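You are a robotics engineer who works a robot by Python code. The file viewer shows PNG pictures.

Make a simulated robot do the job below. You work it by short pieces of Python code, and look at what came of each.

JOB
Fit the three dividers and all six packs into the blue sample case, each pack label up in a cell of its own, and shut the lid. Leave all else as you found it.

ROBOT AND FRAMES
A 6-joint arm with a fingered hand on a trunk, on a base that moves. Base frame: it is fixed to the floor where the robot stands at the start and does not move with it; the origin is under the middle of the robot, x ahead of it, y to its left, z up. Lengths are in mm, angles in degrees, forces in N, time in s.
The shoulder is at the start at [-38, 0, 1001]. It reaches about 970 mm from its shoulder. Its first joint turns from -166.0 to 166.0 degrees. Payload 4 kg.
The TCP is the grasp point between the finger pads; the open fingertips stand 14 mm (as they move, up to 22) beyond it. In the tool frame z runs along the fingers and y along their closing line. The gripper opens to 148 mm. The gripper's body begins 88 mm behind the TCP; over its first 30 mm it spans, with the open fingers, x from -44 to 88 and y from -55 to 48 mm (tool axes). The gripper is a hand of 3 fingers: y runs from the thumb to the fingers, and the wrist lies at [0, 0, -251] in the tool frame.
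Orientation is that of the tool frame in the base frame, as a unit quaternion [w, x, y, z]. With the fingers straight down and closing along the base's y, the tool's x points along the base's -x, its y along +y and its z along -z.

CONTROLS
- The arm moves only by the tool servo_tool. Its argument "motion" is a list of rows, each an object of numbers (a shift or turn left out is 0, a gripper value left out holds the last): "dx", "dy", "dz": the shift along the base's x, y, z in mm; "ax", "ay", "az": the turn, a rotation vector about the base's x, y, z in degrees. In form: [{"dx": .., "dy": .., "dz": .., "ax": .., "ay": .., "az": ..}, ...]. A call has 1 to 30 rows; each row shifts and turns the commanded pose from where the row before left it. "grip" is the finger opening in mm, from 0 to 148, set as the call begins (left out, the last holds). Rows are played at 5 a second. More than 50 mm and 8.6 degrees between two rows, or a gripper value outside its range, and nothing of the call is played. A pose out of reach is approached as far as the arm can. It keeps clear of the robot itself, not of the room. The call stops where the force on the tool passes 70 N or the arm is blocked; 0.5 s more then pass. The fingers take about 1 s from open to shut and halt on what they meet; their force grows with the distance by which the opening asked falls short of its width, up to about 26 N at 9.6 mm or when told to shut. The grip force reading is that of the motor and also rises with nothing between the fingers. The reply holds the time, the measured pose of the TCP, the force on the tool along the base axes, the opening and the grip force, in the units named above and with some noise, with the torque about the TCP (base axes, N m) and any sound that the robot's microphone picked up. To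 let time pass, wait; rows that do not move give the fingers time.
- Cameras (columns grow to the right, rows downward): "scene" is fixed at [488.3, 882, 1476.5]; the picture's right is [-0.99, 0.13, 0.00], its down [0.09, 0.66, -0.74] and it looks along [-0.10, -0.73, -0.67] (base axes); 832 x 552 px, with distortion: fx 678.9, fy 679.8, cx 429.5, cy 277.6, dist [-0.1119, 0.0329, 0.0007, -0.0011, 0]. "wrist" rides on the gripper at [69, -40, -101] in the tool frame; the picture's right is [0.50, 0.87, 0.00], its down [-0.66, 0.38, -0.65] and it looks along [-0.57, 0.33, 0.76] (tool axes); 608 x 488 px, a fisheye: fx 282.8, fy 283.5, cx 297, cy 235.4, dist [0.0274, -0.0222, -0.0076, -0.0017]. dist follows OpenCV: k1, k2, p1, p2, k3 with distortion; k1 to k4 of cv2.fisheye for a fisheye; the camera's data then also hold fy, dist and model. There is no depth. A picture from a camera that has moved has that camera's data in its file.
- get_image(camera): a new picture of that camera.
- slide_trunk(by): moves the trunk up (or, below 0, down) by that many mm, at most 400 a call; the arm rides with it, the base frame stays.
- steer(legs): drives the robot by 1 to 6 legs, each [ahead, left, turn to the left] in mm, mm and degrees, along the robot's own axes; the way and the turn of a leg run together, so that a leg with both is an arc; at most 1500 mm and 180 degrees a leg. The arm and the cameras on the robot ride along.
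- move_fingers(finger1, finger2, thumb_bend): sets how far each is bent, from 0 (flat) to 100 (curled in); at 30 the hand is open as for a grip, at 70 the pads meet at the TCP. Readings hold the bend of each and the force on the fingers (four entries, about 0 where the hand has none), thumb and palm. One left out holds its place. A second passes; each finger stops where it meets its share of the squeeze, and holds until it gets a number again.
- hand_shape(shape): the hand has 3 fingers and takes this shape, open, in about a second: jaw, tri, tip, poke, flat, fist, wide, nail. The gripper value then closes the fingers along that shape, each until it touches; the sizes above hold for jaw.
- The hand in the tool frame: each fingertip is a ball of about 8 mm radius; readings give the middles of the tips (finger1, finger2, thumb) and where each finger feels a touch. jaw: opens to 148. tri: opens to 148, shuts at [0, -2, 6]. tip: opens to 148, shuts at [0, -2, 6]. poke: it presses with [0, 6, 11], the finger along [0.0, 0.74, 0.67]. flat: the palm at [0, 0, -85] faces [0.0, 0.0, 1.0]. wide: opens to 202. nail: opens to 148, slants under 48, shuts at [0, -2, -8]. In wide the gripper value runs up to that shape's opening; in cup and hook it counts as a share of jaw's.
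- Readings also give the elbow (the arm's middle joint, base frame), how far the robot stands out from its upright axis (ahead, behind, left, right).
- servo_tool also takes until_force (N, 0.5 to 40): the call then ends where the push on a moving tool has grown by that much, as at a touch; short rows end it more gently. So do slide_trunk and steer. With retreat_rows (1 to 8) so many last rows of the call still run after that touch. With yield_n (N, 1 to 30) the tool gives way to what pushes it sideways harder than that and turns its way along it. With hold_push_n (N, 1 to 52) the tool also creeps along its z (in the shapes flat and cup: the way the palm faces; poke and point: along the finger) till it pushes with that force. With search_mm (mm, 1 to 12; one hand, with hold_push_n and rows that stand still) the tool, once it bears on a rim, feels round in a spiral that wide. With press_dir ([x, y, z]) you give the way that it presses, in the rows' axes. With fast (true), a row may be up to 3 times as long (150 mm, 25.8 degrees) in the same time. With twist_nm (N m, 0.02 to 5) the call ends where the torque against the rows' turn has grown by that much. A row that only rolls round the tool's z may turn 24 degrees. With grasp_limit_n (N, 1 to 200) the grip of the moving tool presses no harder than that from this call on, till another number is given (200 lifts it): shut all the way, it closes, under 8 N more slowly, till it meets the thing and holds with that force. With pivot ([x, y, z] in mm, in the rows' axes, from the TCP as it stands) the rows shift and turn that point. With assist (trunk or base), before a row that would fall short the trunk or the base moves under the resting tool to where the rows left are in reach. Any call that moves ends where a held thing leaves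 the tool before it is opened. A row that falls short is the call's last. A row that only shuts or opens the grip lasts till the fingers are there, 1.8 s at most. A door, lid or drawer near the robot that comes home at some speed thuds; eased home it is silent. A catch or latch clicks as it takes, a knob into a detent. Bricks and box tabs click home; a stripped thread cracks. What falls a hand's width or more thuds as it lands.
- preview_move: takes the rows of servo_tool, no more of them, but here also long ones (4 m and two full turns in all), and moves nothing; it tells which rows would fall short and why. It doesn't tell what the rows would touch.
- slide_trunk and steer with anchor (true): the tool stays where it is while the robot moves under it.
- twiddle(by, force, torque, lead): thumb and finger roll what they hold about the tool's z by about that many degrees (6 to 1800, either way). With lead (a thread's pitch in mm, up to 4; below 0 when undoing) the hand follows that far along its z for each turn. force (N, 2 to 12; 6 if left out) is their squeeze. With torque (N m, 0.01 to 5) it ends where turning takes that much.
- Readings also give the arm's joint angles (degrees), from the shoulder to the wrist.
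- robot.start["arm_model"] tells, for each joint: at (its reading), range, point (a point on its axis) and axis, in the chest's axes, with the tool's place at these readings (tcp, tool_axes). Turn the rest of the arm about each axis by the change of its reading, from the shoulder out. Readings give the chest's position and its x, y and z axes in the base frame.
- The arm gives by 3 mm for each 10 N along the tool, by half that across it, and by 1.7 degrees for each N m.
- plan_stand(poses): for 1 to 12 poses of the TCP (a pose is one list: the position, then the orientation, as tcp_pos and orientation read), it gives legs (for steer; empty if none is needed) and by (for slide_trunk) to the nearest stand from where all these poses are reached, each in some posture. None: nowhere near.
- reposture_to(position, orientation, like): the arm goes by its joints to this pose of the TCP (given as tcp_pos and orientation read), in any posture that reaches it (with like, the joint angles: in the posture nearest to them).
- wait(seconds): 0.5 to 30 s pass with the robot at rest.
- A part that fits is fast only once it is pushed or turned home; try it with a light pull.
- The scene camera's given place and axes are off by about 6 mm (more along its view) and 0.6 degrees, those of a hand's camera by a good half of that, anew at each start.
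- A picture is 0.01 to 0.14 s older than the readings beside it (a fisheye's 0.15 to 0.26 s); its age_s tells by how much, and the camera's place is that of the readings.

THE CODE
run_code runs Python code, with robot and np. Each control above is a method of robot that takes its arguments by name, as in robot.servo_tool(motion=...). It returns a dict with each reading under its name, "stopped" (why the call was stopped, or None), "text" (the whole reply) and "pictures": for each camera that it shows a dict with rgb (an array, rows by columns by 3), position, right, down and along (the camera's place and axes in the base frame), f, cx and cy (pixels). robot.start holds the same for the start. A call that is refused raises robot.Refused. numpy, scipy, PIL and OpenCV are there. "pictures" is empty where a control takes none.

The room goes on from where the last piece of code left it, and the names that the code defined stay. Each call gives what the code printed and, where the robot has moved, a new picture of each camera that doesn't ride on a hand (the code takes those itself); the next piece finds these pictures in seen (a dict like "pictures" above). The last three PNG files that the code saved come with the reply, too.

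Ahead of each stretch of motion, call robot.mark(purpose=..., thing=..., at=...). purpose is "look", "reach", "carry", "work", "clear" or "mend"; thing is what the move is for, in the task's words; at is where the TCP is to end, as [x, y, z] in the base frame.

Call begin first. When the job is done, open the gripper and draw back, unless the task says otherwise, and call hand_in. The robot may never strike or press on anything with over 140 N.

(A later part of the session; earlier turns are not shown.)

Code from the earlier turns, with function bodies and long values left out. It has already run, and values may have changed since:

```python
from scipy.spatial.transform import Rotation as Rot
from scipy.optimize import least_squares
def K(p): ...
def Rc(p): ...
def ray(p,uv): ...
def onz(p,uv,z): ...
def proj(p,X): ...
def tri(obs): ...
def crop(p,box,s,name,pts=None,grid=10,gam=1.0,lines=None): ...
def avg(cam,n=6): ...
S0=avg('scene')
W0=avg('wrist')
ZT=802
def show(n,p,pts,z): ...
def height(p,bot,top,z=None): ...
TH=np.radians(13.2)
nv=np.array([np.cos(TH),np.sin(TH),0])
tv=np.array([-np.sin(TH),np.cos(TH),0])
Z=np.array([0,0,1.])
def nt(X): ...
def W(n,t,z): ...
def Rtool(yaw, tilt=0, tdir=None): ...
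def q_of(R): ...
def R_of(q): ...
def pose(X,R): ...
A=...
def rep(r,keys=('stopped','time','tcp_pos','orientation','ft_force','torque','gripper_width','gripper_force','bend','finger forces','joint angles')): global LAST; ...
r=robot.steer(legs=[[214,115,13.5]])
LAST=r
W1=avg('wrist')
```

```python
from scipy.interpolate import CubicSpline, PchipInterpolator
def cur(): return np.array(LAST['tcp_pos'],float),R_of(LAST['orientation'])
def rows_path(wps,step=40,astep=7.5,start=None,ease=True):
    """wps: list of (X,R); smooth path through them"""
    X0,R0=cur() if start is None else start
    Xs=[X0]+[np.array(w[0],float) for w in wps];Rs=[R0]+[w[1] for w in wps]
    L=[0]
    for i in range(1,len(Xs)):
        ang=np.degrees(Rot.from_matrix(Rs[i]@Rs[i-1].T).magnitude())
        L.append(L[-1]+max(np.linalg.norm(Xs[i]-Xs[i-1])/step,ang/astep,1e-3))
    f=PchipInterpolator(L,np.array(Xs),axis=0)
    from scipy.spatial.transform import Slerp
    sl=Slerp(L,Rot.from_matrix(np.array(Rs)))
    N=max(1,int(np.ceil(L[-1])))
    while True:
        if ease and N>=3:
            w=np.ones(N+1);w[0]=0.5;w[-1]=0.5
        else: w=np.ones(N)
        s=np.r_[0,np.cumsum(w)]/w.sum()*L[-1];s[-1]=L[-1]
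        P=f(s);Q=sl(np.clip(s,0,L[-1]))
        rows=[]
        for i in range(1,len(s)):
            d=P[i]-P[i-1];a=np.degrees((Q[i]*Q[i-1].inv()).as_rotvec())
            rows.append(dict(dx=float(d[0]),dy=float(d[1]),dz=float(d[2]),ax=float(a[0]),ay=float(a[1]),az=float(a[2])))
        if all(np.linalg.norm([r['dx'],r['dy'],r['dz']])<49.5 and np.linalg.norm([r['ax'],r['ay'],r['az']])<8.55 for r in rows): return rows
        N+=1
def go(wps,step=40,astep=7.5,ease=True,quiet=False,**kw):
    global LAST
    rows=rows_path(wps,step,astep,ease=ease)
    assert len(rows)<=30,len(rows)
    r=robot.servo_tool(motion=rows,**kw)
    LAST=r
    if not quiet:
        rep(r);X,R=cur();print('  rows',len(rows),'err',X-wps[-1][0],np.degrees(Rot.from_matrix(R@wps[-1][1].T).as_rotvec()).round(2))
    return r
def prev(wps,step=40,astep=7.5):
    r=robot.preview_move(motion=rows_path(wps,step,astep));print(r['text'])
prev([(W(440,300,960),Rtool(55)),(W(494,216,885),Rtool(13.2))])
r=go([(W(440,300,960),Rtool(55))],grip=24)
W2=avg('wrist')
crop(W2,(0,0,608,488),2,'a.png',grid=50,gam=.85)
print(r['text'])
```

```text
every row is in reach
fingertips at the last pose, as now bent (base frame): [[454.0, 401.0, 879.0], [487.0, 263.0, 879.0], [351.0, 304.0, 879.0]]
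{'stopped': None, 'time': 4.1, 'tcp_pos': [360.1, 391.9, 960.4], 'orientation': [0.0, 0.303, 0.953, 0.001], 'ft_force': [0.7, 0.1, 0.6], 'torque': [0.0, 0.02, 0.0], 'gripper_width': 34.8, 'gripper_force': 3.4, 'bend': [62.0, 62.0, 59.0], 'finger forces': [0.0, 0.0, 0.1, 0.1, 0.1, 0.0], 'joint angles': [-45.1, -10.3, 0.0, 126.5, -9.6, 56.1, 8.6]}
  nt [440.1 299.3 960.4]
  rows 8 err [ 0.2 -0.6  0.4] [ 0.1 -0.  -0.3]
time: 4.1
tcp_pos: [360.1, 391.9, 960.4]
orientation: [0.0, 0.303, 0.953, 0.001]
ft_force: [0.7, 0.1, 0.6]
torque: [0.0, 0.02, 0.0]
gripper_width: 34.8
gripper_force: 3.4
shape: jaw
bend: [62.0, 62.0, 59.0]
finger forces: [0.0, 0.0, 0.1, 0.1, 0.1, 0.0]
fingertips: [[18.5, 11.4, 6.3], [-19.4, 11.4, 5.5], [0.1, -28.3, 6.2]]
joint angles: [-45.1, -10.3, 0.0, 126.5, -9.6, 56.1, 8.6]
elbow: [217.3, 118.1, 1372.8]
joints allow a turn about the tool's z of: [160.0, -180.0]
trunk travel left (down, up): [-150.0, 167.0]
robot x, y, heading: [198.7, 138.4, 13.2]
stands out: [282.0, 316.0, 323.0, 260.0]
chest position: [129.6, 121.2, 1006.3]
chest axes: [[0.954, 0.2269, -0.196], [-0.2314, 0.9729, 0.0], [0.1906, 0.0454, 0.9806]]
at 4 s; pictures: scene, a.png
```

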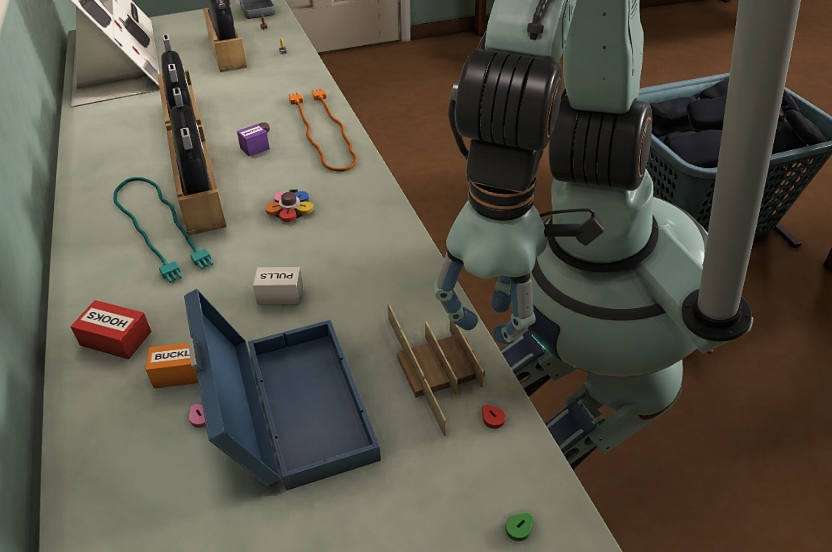

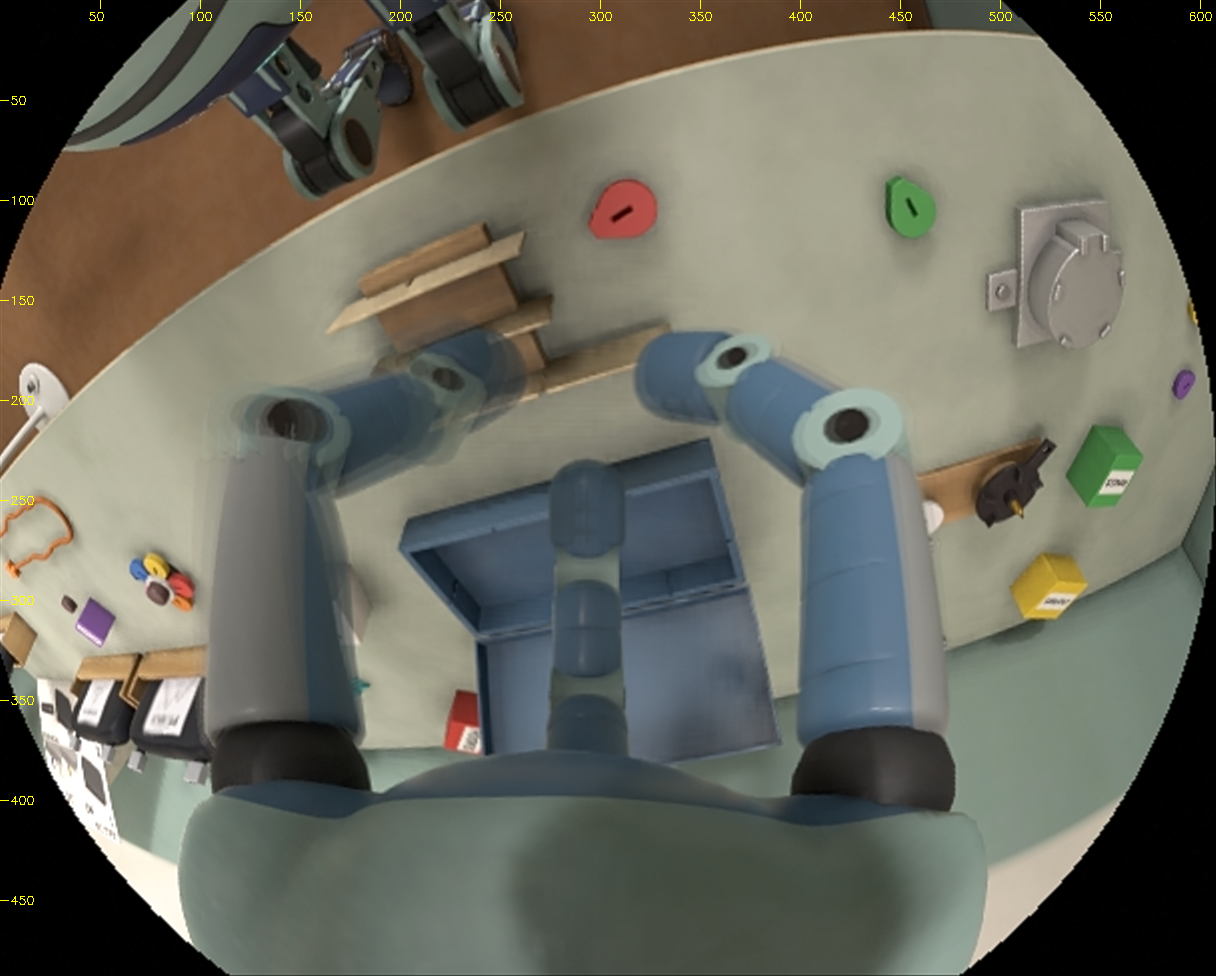

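```python
def snap(n=6):
    p=avg('wrist',n);return p
W2=snap();S2=avg('scene')
crop(S2,(410,190,570,370),6,'b.png',gam=.8)
r=go([(W(494,216,885),Rtool(13.2))])
import time
time.sleep(0.3)
W3=snap();S3=avg('scene')
crop(W3,(0,0,608,488),2,'a.png',grid=50,gam=.85)
crop(S3,(330,200,500,440),5,'c.png',gam=.8)
print(r['text'])
```

```text
{'stopped': None, 'time': 6.3, 'tcp_pos': [430.0, 323.6, 885.6], 'orientation': [0.001, 0.619, 0.785, -0.001], 'ft_force': [-0.3, 0.3, 0.1], 'torque': [-0.02, 0.01, 0.0], 'gripper_width': 23.2, 'gripper_force': 0.1, 'bend': [64.0, 63.0, 63.0], 'finger forces': [0.0, 0.1, 0.1, 0.0, 0.1, 0.1], 'joint angles': [-24.7, -4.6, 0.0, 132.5, -7.2, 42.0, 29.6]}
  nt [492.5 216.9 885.6]
  rows 7 err [-1.6  0.5  0.6] [-0.2 -0.   0.3]
time: 6.3
tcp_pos: [430.0, 323.6, 885.6]
orientation: [0.001, 0.619, 0.785, -0.001]
ft_force: [-0.3, 0.3, 0.1]
torque: [-0.02, 0.01, 0.0]
gripper_width: 23.2
gripper_force: 0.1
shape: jaw
bend: [64.0, 63.0, 63.0]
finger forces: [0.0, 0.1, 0.1, 0.0, 0.1, 0.1]
fingertips: [[17.5, 9.9, 6.2], [-16.5, 10.7, 6.3], [0.0, -20.2, 5.9]]
joint angles: [-24.7, -4.6, 0.0, 132.5, -7.2, 42.0, 29.6]
elbow: [238.7, 152.4, 1367.6]
joints allow a turn about the tool's z of: [140.0, -200.0]
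trunk travel left (down, up): [-150.0, 167.0]
robot x, y, heading: [198.7, 138.4, 13.2]
stands out: [331.0, 316.0, 323.0, 260.0]
chest position: [129.7, 121.2, 1006.3]
chest axes: [[0.954, 0.2269, -0.196], [-0.2314, 0.9729, 0.0], [0.1907, 0.0453, 0.9806]]
at 6 s; pictures: scene, b.png, a.png, c.png
```

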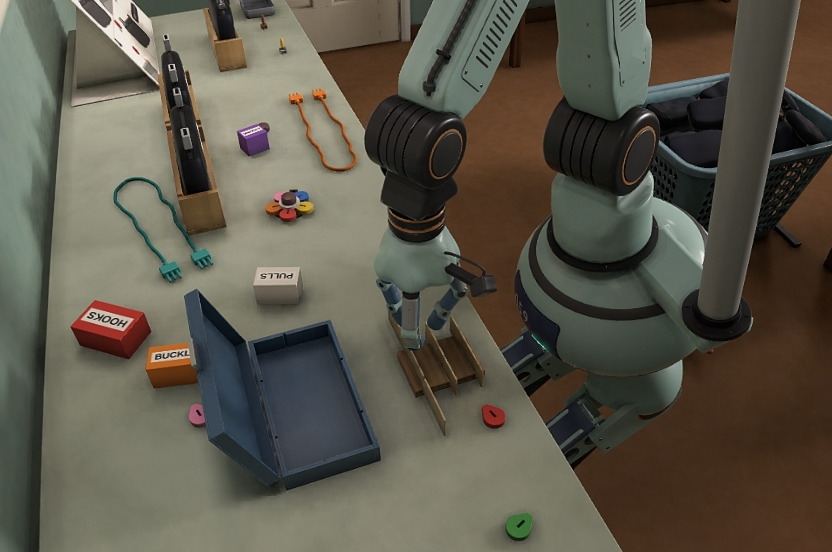

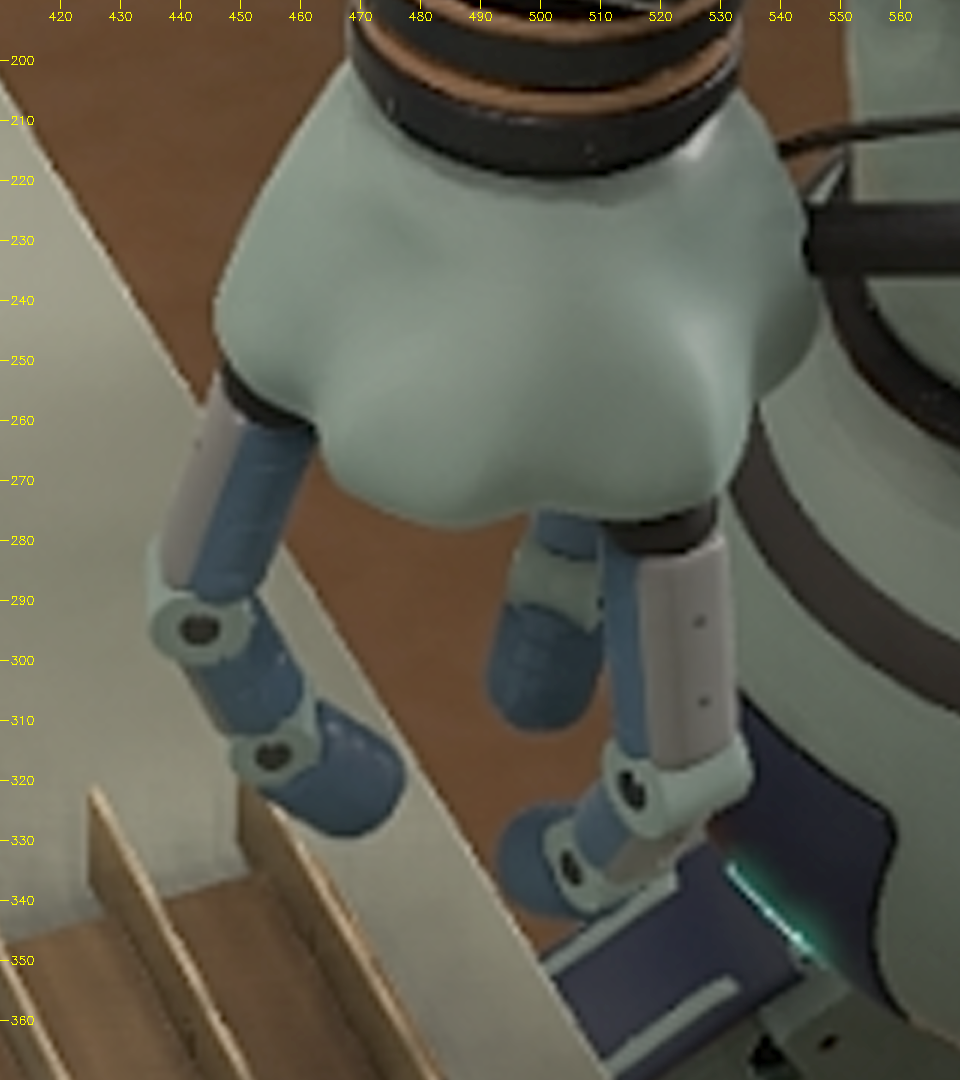

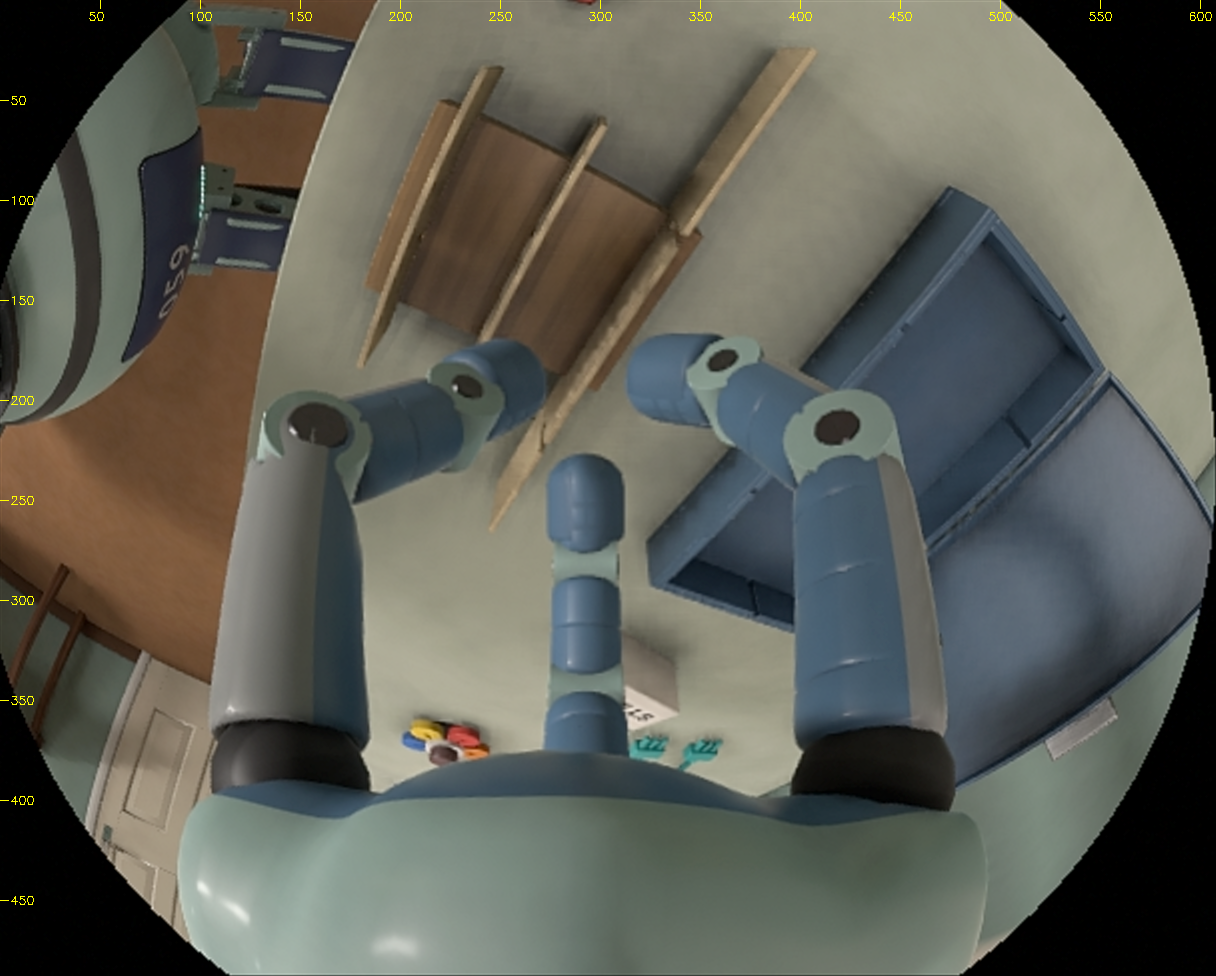

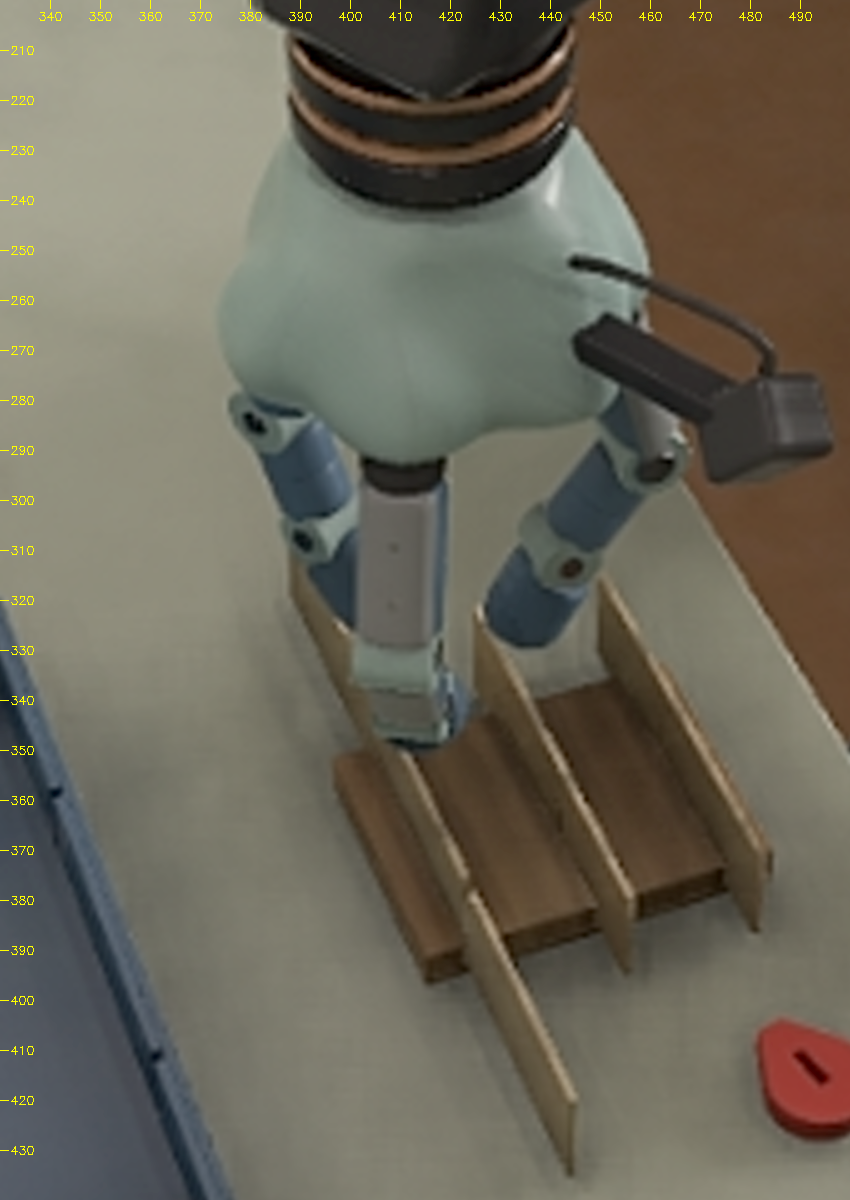

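```python
crop(W3,(170,10,420,275),4.5,'a.png',gam=.8)
crop(W3,(400,80,608,300),5.5,'b.png',gam=.6)
crop(W3,(310,210,410,325),9,'c.png',gam=.6)
```

```text
at 6 s; pictures: a.png, b.png, c.png
```

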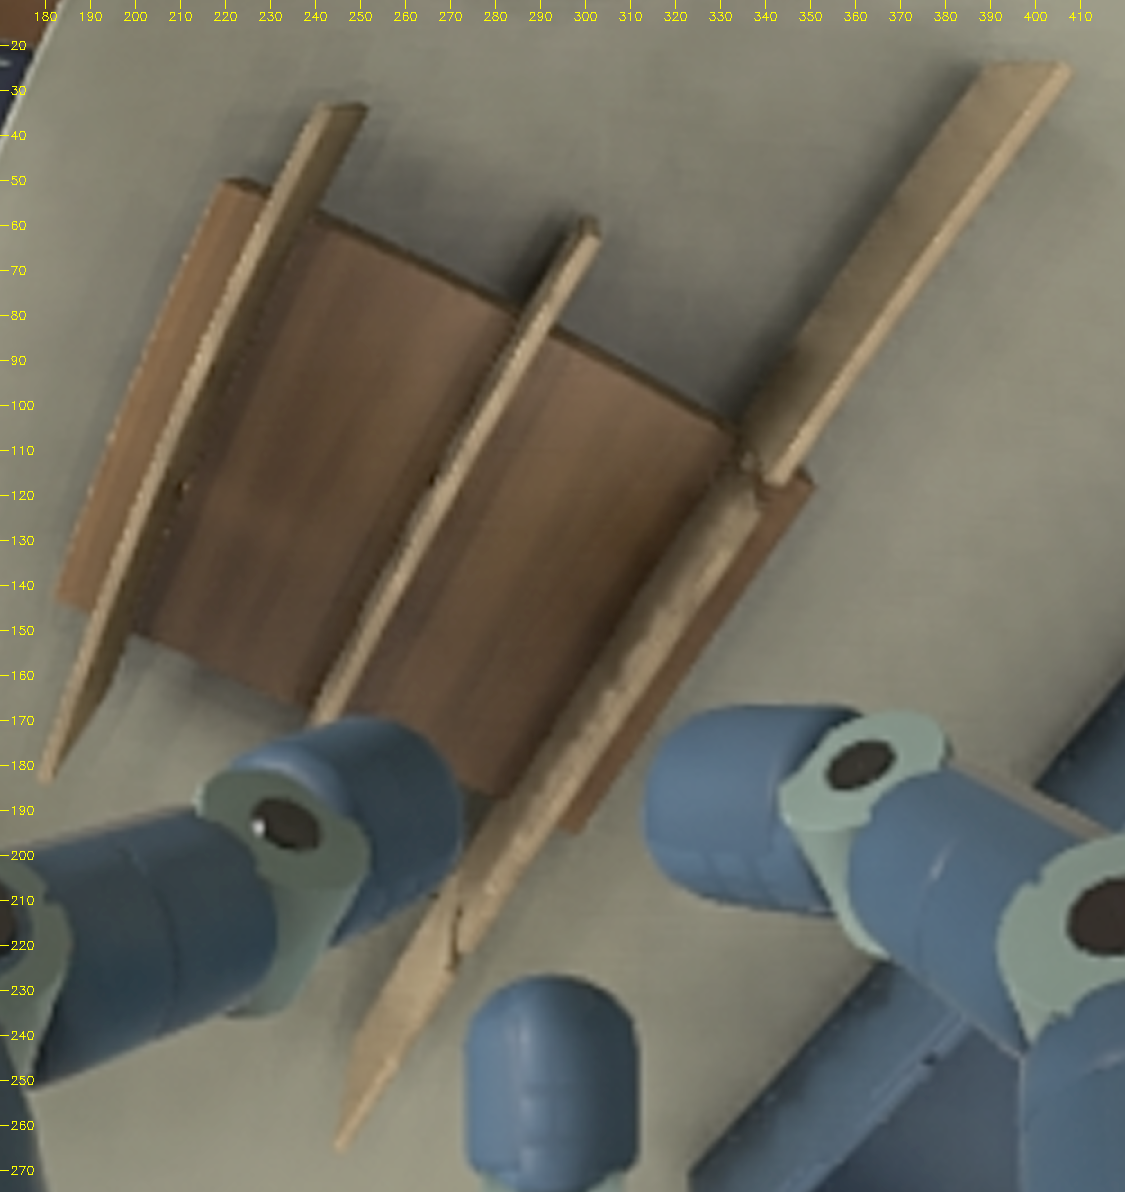

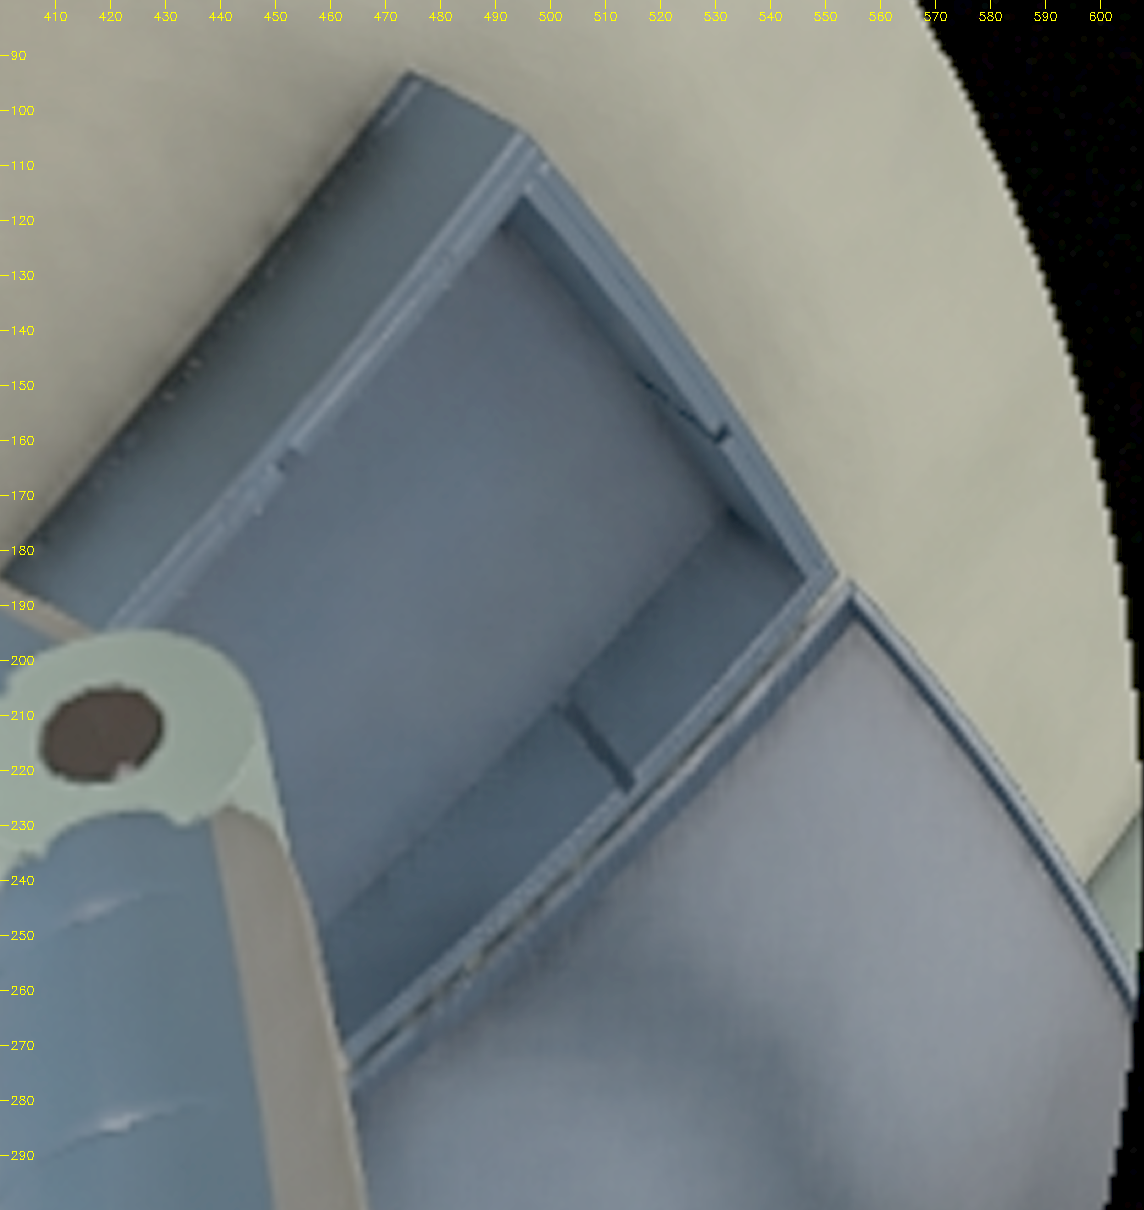

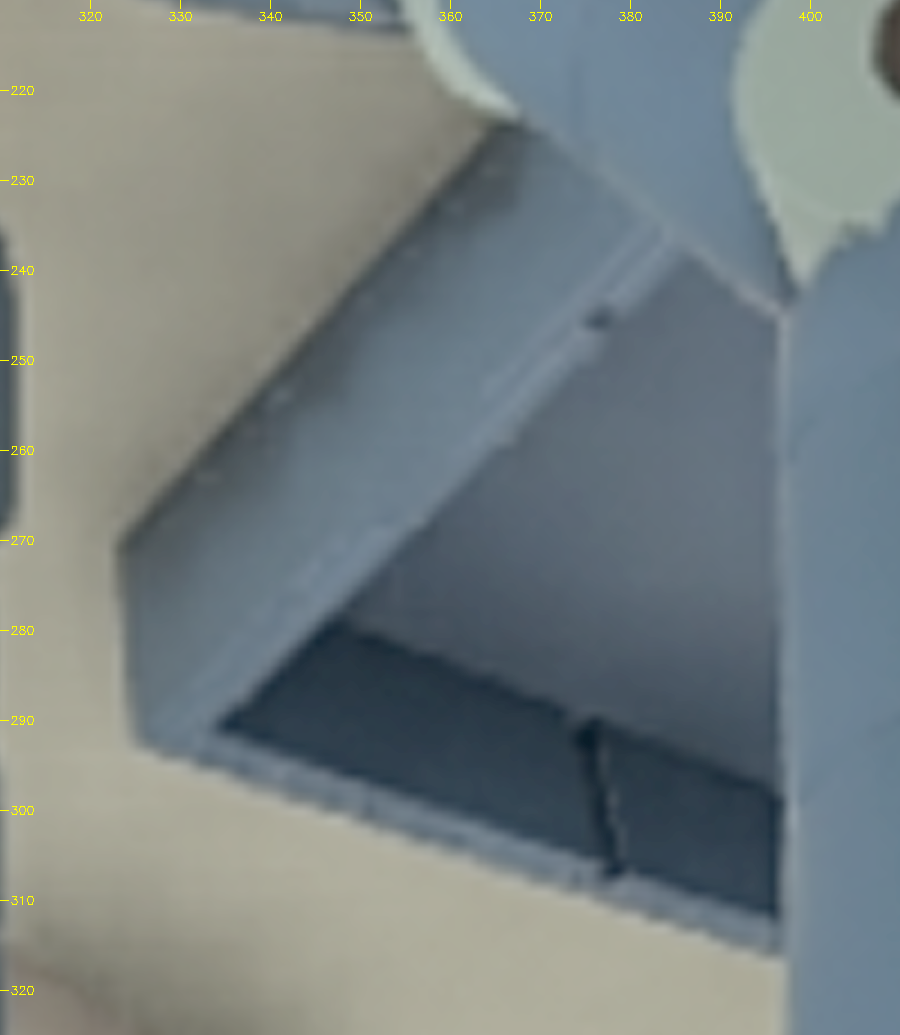

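```python
crop(W2,(150,80,350,230),6.5,'a.png',gam=.8)
crop(W2,(190,205,400,385),6,'b.png',gam=.6)
crop(W1,(10,70,230,320),5,'c.png',gam=.7)
```

```text
at 6 s; pictures: a.png, b.png, c.png
```

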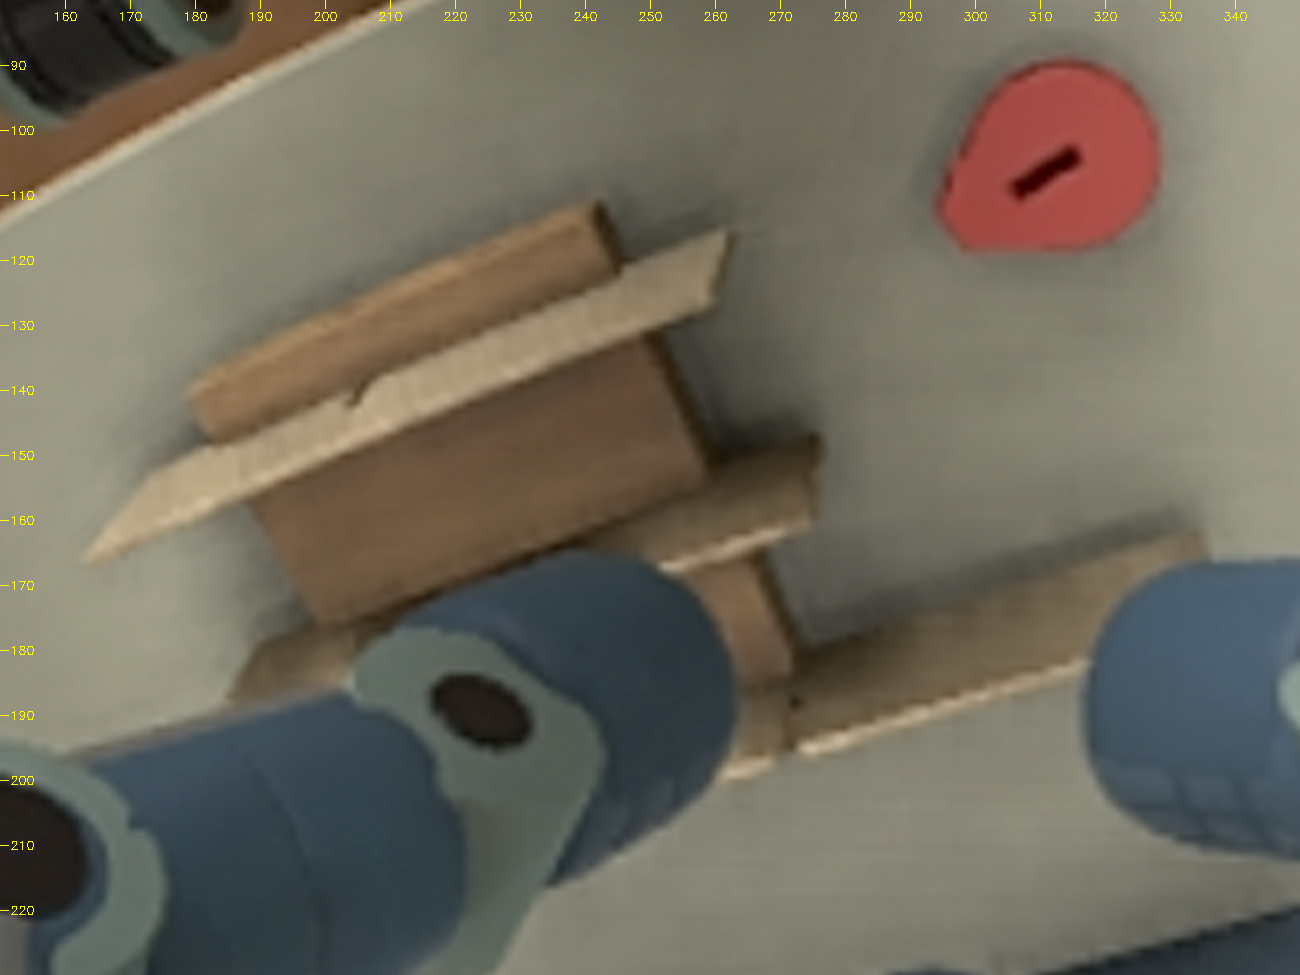

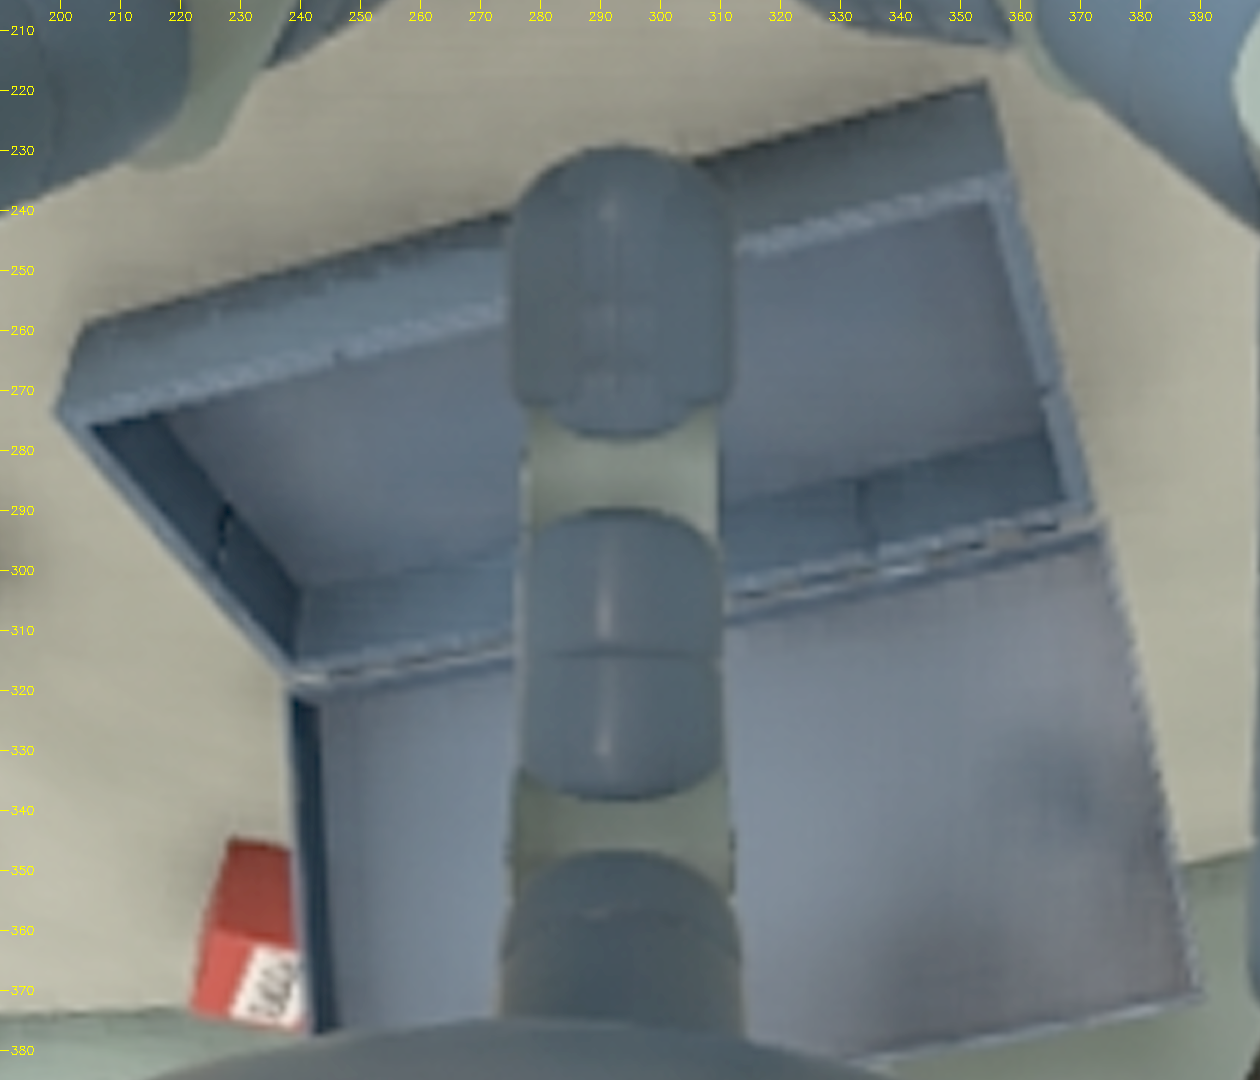

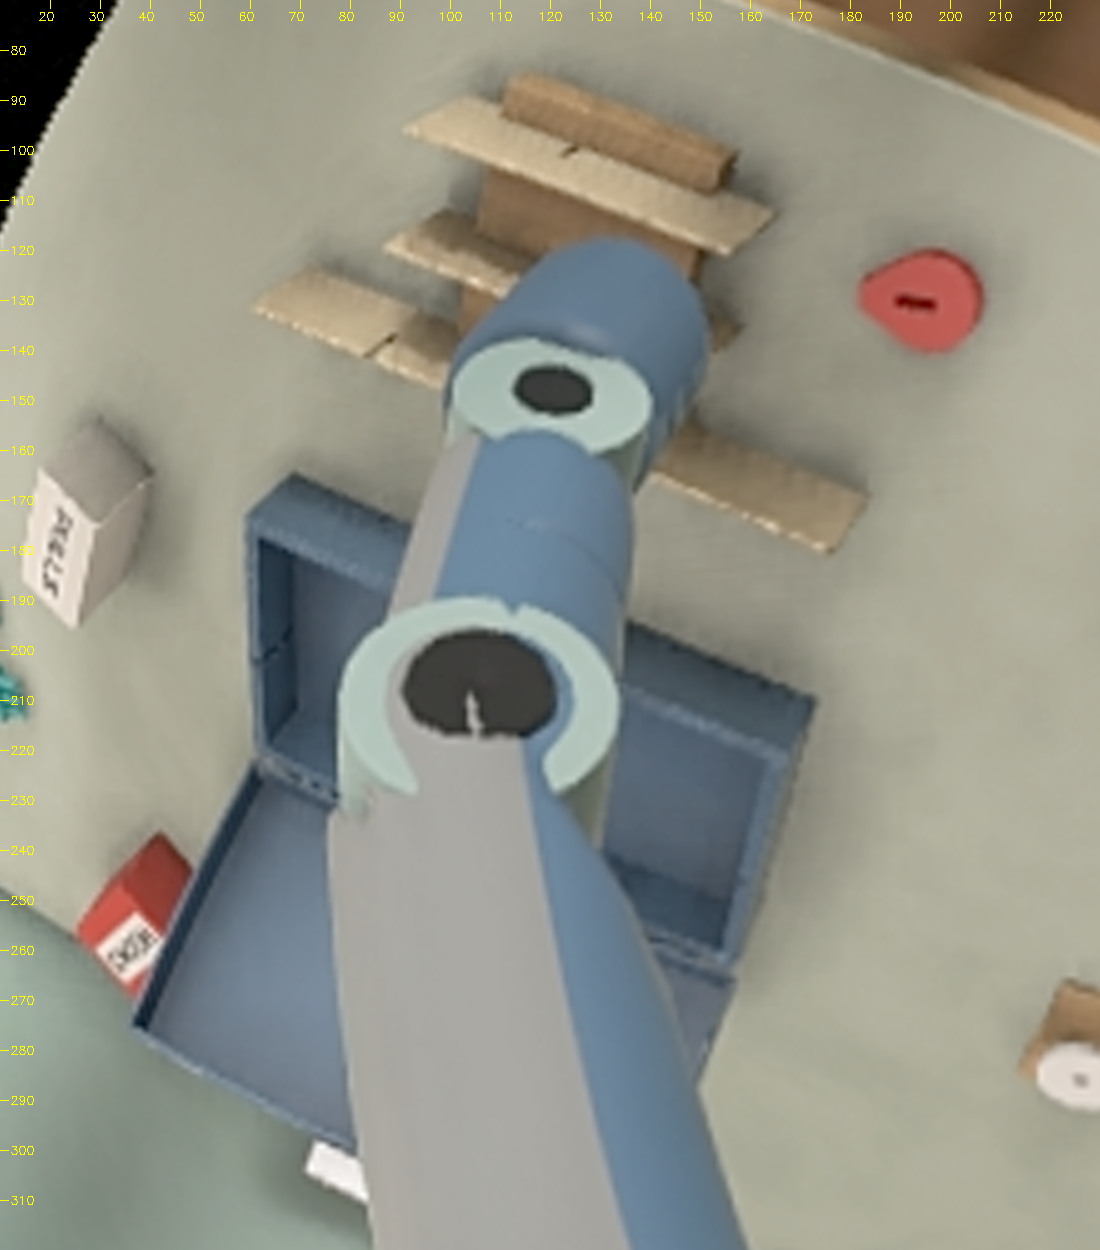

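```python
def avg(cam,n=6):
    ps=[robot.get_image(camera=cam)['pictures'][cam] for i in range(n)]
    p=dict(ps[-1]); p['rgb']=np.mean([q['rgb'] for q in ps],0).round().astype(np.uint8)
    p['position']=np.mean([q['position'] for q in ps],0)
    R=Rot.from_matrix(np.array([Rc(q).T for q in ps])).mean().as_matrix().T
    p['right'],p['down'],p['along']=R
    p['sd']=(np.std([q['position'] for q in ps],0),np.degrees(np.std([q['along'] for q in ps],0)))
    return p
W3b=avg('wrist',8);print(W3b['sd'][0].round(3).tolist(),W3b['sd'][1].round(3).tolist(),W3b['position'],W3['position'])
W3=W3b
def corr(p,c):
    q=dict(p);R=Rc(p)
    q['position']=p['position']+R.T@np.array(c[:3])
    R2=Rot.from_rotvec(np.radians(c[3:6])).as_matrix().T@R
    q['right'],q['down'],q['along']=R2
    return q
P0=dict(cn=630,ct=216,cyaw=0,Li=200,Wi=98,tw=6,zr=829,zt=802,zf=805,ga=8.5,gb1=-35,gb2=51,gd=3,
  ryaw=0,Ln=494,Lt=216,LL=204,s1n=424,s1t=216,s2n=459,s2t=216,sL=103,dz1=836,dz0=807,dth=2.5,nb1=-50,nb2=35,s1yaw=0,s2yaw=0,
  **{f'w{i}':0 for i in range(6)},**{f's{i}':0 for i in range(6)})
def CF(P,a,b,z):
    y=np.radians(P['cyaw']);return W(P['cn']+a*np.cos(y)-b*np.sin(y),P['ct']+a*np.sin(y)+b*np.cos(y),z)
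def DF(P,d,a,b,z):
    y=np.radians(P['ryaw'] if d=='L' else P[d+'yaw']);return W(P[d+'n']+a*np.cos(y)-b*np.sin(y),P[d+'t']+a*np.sin(y)+b*np.cos(y),z)
def mp(P,name):
    k=name.split('_')
    if k[0] in('ot','ob','it','ib'):
        sa=-1 if k[1][0]=='F' else 1;sb=-1 if k[1][1]=='R' else 1
        e=P['tw'] if k[0][0]=='o' else 0
        z={'ot':P['zr'],'it':P['zr'],'ob':P['zt'],'ib':P['zf']}[k[0]]
        return CF(P,sa*(P['Wi']/2+e),sb*(P['Li']/2+e),z)
    if k[0]=='g':
        if k[1] in 'RL': return CF(P,P['ga'],(1 if k[1]=='L' else -1)*(P['Li']/2+P['gd']/2),P['zr'])
        return CF(P,(1 if k[1][1]=='B' else -1)*(P['Wi']/2+P['gd']/2),P['gb'+k[1][0]],P['zr'])
    if k[0] in('L','s1','s2'):
        L=P['LL'] if k[0]=='L' else P['sL']
        if k[1][0]=='n': return DF(P,'L',0,P['nb'+k[1][1]],P['dz1'])
        sb=1 if k[1][1]=='+' else -1
        a={'n':-1,'f':1}[k[2]]*P['dth']/2 if len(k)>2 else 0
        return DF(P,k[0],a,sb*L/2,P['dz1'] if k[1][0]=='t' else P['dz0'])
    return np.array([P[name+'x'],P[name+'y'],P[name+'z']])
OBS={'S0':{'ot_FR':(329.7,320),'ot_FL':(379,446.5),'ot_BL':(283,476),'ot_BR':(248,341),'ob_FL':(380,459.5),'ob_BL':(286.5,489.5),'it_FR':(326.5,324),'it_FL':(372.5,443.5),'it_BL':(286.5,471),'it_BR':(253.5,343.5),'ib_FR':(327.3,335.3),'ib_BR':(256.5,354.5),'g_R':(283.8,334),'g_L':(323,460.5),'g_1B':(261.3,380.7),'g_1F':(341,358.5),'g_2B':(275.7,436.7),'g_2F':(361,411),
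 'L_t-':(388,303.5),'L_t+':(444.5,420),'L_b+':(444,435),'L_n1':(401,330),'L_n2':(424,377.5),'s1_t-':(450.5,315),'s1_t+':(482.5,371.5),'s2_t-':(425.5,321.5),'s2_t+':(456,380),'s2_b+':(455.3,394.5),'s1_b+':(481,386.3),'red':(492,413.5),'green':(520.5,523.5)},
'W3':{'ob_FL':(474.5,93),'ot_FL':(496,104),'it_FL':(495.3,115.5),'it_BL':(546.5,185),'ot_BL':(552.5,184),'ib_BL':(532.5,172.5),'g_L':(531.3,158.5),'g_2B':(514.7,222.5),'g_2F':(452.3,163.7),'ob_FR':(322.7,270.7),'ot_FR':(324.7,292.5),'it_FR':(333.7,290.5),'g_R':(378.3,307),'g_1F':(376.5,245.5),
 'L_t+':(407,25),'L_t-':(245.7,265),'L_b+_n':(389,24),'L_n2':(341,119.5),'L_n1':(271.5,222.5),'s2_t+':(301.3,62),'s1_t+':(241.5,34),'s1_t-':(179.5,183),'s1_b+_f':(251.7,33.7)},
'W2':{'ob_FR':(204,259),'ot_FR':(199,273.3),'it_FR':(204.7,276),'ob_FL':(354.3,218.3),'ot_FL':(358.7,234.3),'it_FL':(354.5,238.5),'it_BL':(367.3,288.7),'it_BR':(239,315),'ib_BR':(240,303),'g_L':(364.7,270.7),'g_1F':(246.3,264.3),'g_2B':(335.5,297.5),
 's1_t-':(163,166.7),'s1_t+':(259.3,126.3),'s1_b+_n':(262.5,115),'s1_b-_n':(173,153.5),'s2_t+':(274.5,160.5),'L_b+_n':(334,161),'L_n2':(272,196.3),'red':(311,106.5),'green':(455.5,103.3)},
'W1':{'ob_FR':(68.5,164.5),'ot_FR':(59.3,173.3),'ob_FL':(173.5,209.7),'it_FR':(61.5,177.5),'it_BL':(155,261),'s1_t-':(90.7,96),'s1_t+':(156,120.5),'s1_b+_n':(165,112.7),'s2_t-':(87,119.3),'L_t-':(60.7,131.7),'L_t+':(176,180),'L_b+_n':(184,169),'L_n1':(83,141),'red':(193,130.5),'green':(278.3,192)},
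'W0':{'ot_FR':(155.5,286.5),'ot_FL':(258.5,307),'ob_FL':(259,297),'ob_FR':(160,276.5),'L_t-':(152,261.5),'L_t+':(263.5,286),'L_b+_n':(265,273),'s1_t-':(178.5,239.5),'s1_t+':(242,252.5),'s2_t-':(178.5,254.5),'s2_t+':(239,267.5),'red':(270,249),'green':(341,276.5)}}
P0.update(redx=347,redy=405,redz=810,greenx=345,greeny=547,greenz=809)
VIEW={'S0':S0,'W0':W0,'W1':W1,'W2':W2,'W3':W3}
def camof(P,v):
    p=VIEW[v];k='s' if p['model']!='fisheye' else 'w'
    q=corr(p,[P[f'{k}{i}'] for i in range(6)])
    if v+'d0' in P: q=corr(q,[P[f'{v}d{i}'] for i in range(6)])
    return q
PRI={**{f'w{i}':(0,3) for i in range(3)},**{f'w{i}':(0,.35) for i in range(3,6)},**{f's{i}':(0,6) for i in range(3)},**{f's{i}':(0,.6) for i in range(3,6)},'dth':(2.5,.5),'gd':(3,.5)}
def addview(v,p,P,sp=.25,sr=.06):
    VIEW[v]=p
    for i in range(6): P[f'{v}d{i}']=0;PRI[f'{v}d{i}']=(0,sp if i<3 else sr)
for v in('W1','W2','W3'): addview(v,VIEW[v],P0)
addview('W0',W0,P0,2,.15)
def fit(P,keys=None,extra=None,verbose=True,sig=.5):
    keys=list(P) if keys is None else keys
    def res(x):
        Q=dict(P);Q.update(zip(keys,x));o=[]
        for v,ob in OBS.items():
            c=camof(Q,v);X=np.array([mp(Q,n) for n in ob]);o.append(((proj(c,X)-np.array(list(ob.values())))/sig).ravel())
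        o.append([(Q[k]-m)/s for k,(m,s) in PRI.items() if k in keys])
        if extra: o.append(extra(Q))
        return np.concatenate(o)
    r=least_squares(res,[P[k] for k in keys],loss='soft_l1',f_scale=1.5)
    Q=dict(P);Q.update(zip(keys,r.x))
    sd=np.sqrt(np.diag(np.linalg.pinv(r.jac.T@r.jac)))
    if verbose:
        print(' '.join(f'{k}={Q[k]:.2f}({s:.2f})' for k,s in zip(keys,sd) if not(k[0]=='W' and k[-2]=='d')))
        for v,ob in OBS.items():
            c=camof(Q,v);e={n:np.linalg.norm(proj(c,mp(Q,n))-uv) for n,uv in ob.items()}
            print(v,'rms %.2f'%np.sqrt(np.mean(np.square(list(e.values())))),{n:round(float(x),1) for n,x in e.items() if x>1.0},[round(Q[f'{v}d{i}'],2) for i in range(6)] if v+'d0' in Q else '')
    return Q
P=fit(P0)
```

```text
[0.0, 0.0, 0.0] [0.0, 0.0, 0.0] [375.7 381.  987. ] [375.7 381.  987. ]
cn=635.22(1.54) ct=223.25(1.54) cyaw=0.50(0.27) Li=198.14(1.03) Wi=97.49(0.56) tw=5.77(0.17) zr=826.65(3.10) zt=799.04(3.17) zf=804.37(3.21) ga=8.55(0.34) gb1=-34.91(0.41) gb2=52.00(0.40) gd=3.65(0.39) ryaw=0.46(0.29) Ln=500.36(0.99) Lt=221.99(1.01) LL=202.26(1.16) s1n=430.50(0.71) s1t=221.43(0.74) s2n=465.38(0.88) s2t=221.94(0.86) sL=102.94(0.59) dz1=831.71(3.06) dz0=802.60(3.16) dth=2.41(0.36) nb1=-51.15(0.60) nb2=34.76(0.44) s1yaw=0.53(0.32) s2yaw=0.57(0.41) w0=2.49(0.96) w1=0.08(1.97) w2=-0.94(2.20) w3=-0.11(0.11) w4=-0.28(0.20) w5=0.33(0.21) s0=-1.81(3.45) s1=3.13(3.27) s2=1.65(3.87) s3=-0.34(0.18) s4=-0.17(0.23) s5=-0.36(0.23) redx=351.07(0.97) redy=408.89(0.87) redz=805.75(3.23) greenx=348.72(1.44) greeny=552.64(1.31) greenz=805.89(3.23)
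S0 rms 0.43 {'ib_FR': 1.1, 'L_n1': 1.2} 
W3 rms 0.43 {} [np.float64(-0.09), np.float64(-0.09), np.float64(-0.12), np.float64(0.02), np.float64(0.01), np.float64(-0.03)]
W2 rms 0.51 {} [np.float64(0.06), np.float64(0.19), np.float64(0.35), np.float64(-0.07), np.float64(0.01), np.float64(0.0)]
W1 rms 0.58 {'L_n1': 1.3} [np.float64(0.03), np.float64(-0.08), np.float64(-0.14), np.float64(0.04), np.float64(-0.04), np.float64(0.03)]
W0 rms 0.55 {'ot_FL': 1.4} [np.float64(0.9), np.float64(-0.66), np.float64(-0.9), np.float64(-0.03), np.float64(0.11), np.float64(0.05)]
at 6 s; pictures: none, as the robot has not moved
```

```python
Xt,Rt=cur()
def tocam_tool(p,Xt,Rt):
    q=dict(p);q['position']=Rt.T@(p['position']-Xt)
    for k in('right','down','along'): q[k]=Rt.T@p[k]
    return q
CT0=tocam_tool(W3,Xt,Rt);print(CT0['position'],Rc(CT0).round(4).tolist())
CT=corr(CT0,[P[f'w{i}'] for i in range(6)]);print(CT['position'])
def onplane(p,uv,n,d):
    r=ray(p,uv);n=np.array(n,float);return p['position']+r*(d-n@p['position'])/(n@r)
f1n=np.array([.5,-.866,0]);f1r=np.array([.866,.5,0])
for off in(8,9,10,11):
    a=[onplane(CT,uv,[1,0,0],off) for uv in[(233,193.5),(158,212.5)]]
    b=[onplane(CT,uv,f1n,off) for uv in[(361,180),(418,213.3)]]
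    print(off,[(round(-x[1],1),round(x[2],1)) for x in a],[(round(x@f1r,1),round(x[2],1)) for x in b])
tips=np.array(LAST['fingertips'])
def circ(c,C,r):
    d=C-c['position'];D=np.linalg.norm(d);d/=D;u=np.cross(d,[0,0,1.]);u/=np.linalg.norm(u);v=np.cross(d,u)
    return proj(c,np.array([C+r*(np.cos(a)*u+np.sin(a)*v) for a in np.linspace(0,2*np.pi,40)]))
crop(W3,(200,150,390,290),6,'a.png',lines=[circ(CT,t,8) for t in tips])
cs=camof(P,'S0')
crop(S3,(370,260,480,370),9,'b.png',lines=[circ(cs,Xt+Rt@t,8) for t in tips],gam=.7)
X2=np.array([360.1,391.9,960.4]);R2=R_of([0.0, 0.303, 0.953, 0.001])
crop(S2,(420,260,550,360),8,'c.png',lines=[circ(cs,X2+R2@t,8) for t in tips],gam=.7)
```

```text
[  68.2  -39.5 -101.6] [[0.4995, 0.8663, -0.0018], [-0.6569, 0.3774, -0.6528], [-0.5648, 0.3273, 0.7575]]
[  69.9  -37.6 -102.3]
8 [(np.float64(30.6), np.float64(-11.5)), (np.float64(51.4), np.float64(-37.1))] [(np.float64(36.1), np.float64(-6.7)), (np.float64(49.3), np.float64(-37.4))]
9 [(np.float64(30.7), np.float64(-12.9)), (np.float64(51.2), np.float64(-38.2))] [(np.float64(36.2), np.float64(-8.3)), (np.float64(49.1), np.float64(-38.4))]
10 [(np.float64(30.8), np.float64(-14.4)), (np.float64(51.0), np.float64(-39.3))] [(np.float64(36.3), np.float64(-9.9)), (np.float64(49.0), np.float64(-39.5))]
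11 [(np.float64(30.9), np.float64(-15.9)), (np.float64(50.7), np.float64(-40.3))] [(np.float64(36.4), np.float64(-11.5)), (np.float64(48.9), np.float64(-40.6))]
at 6 s; pictures: a.png, b.png, c.png
```

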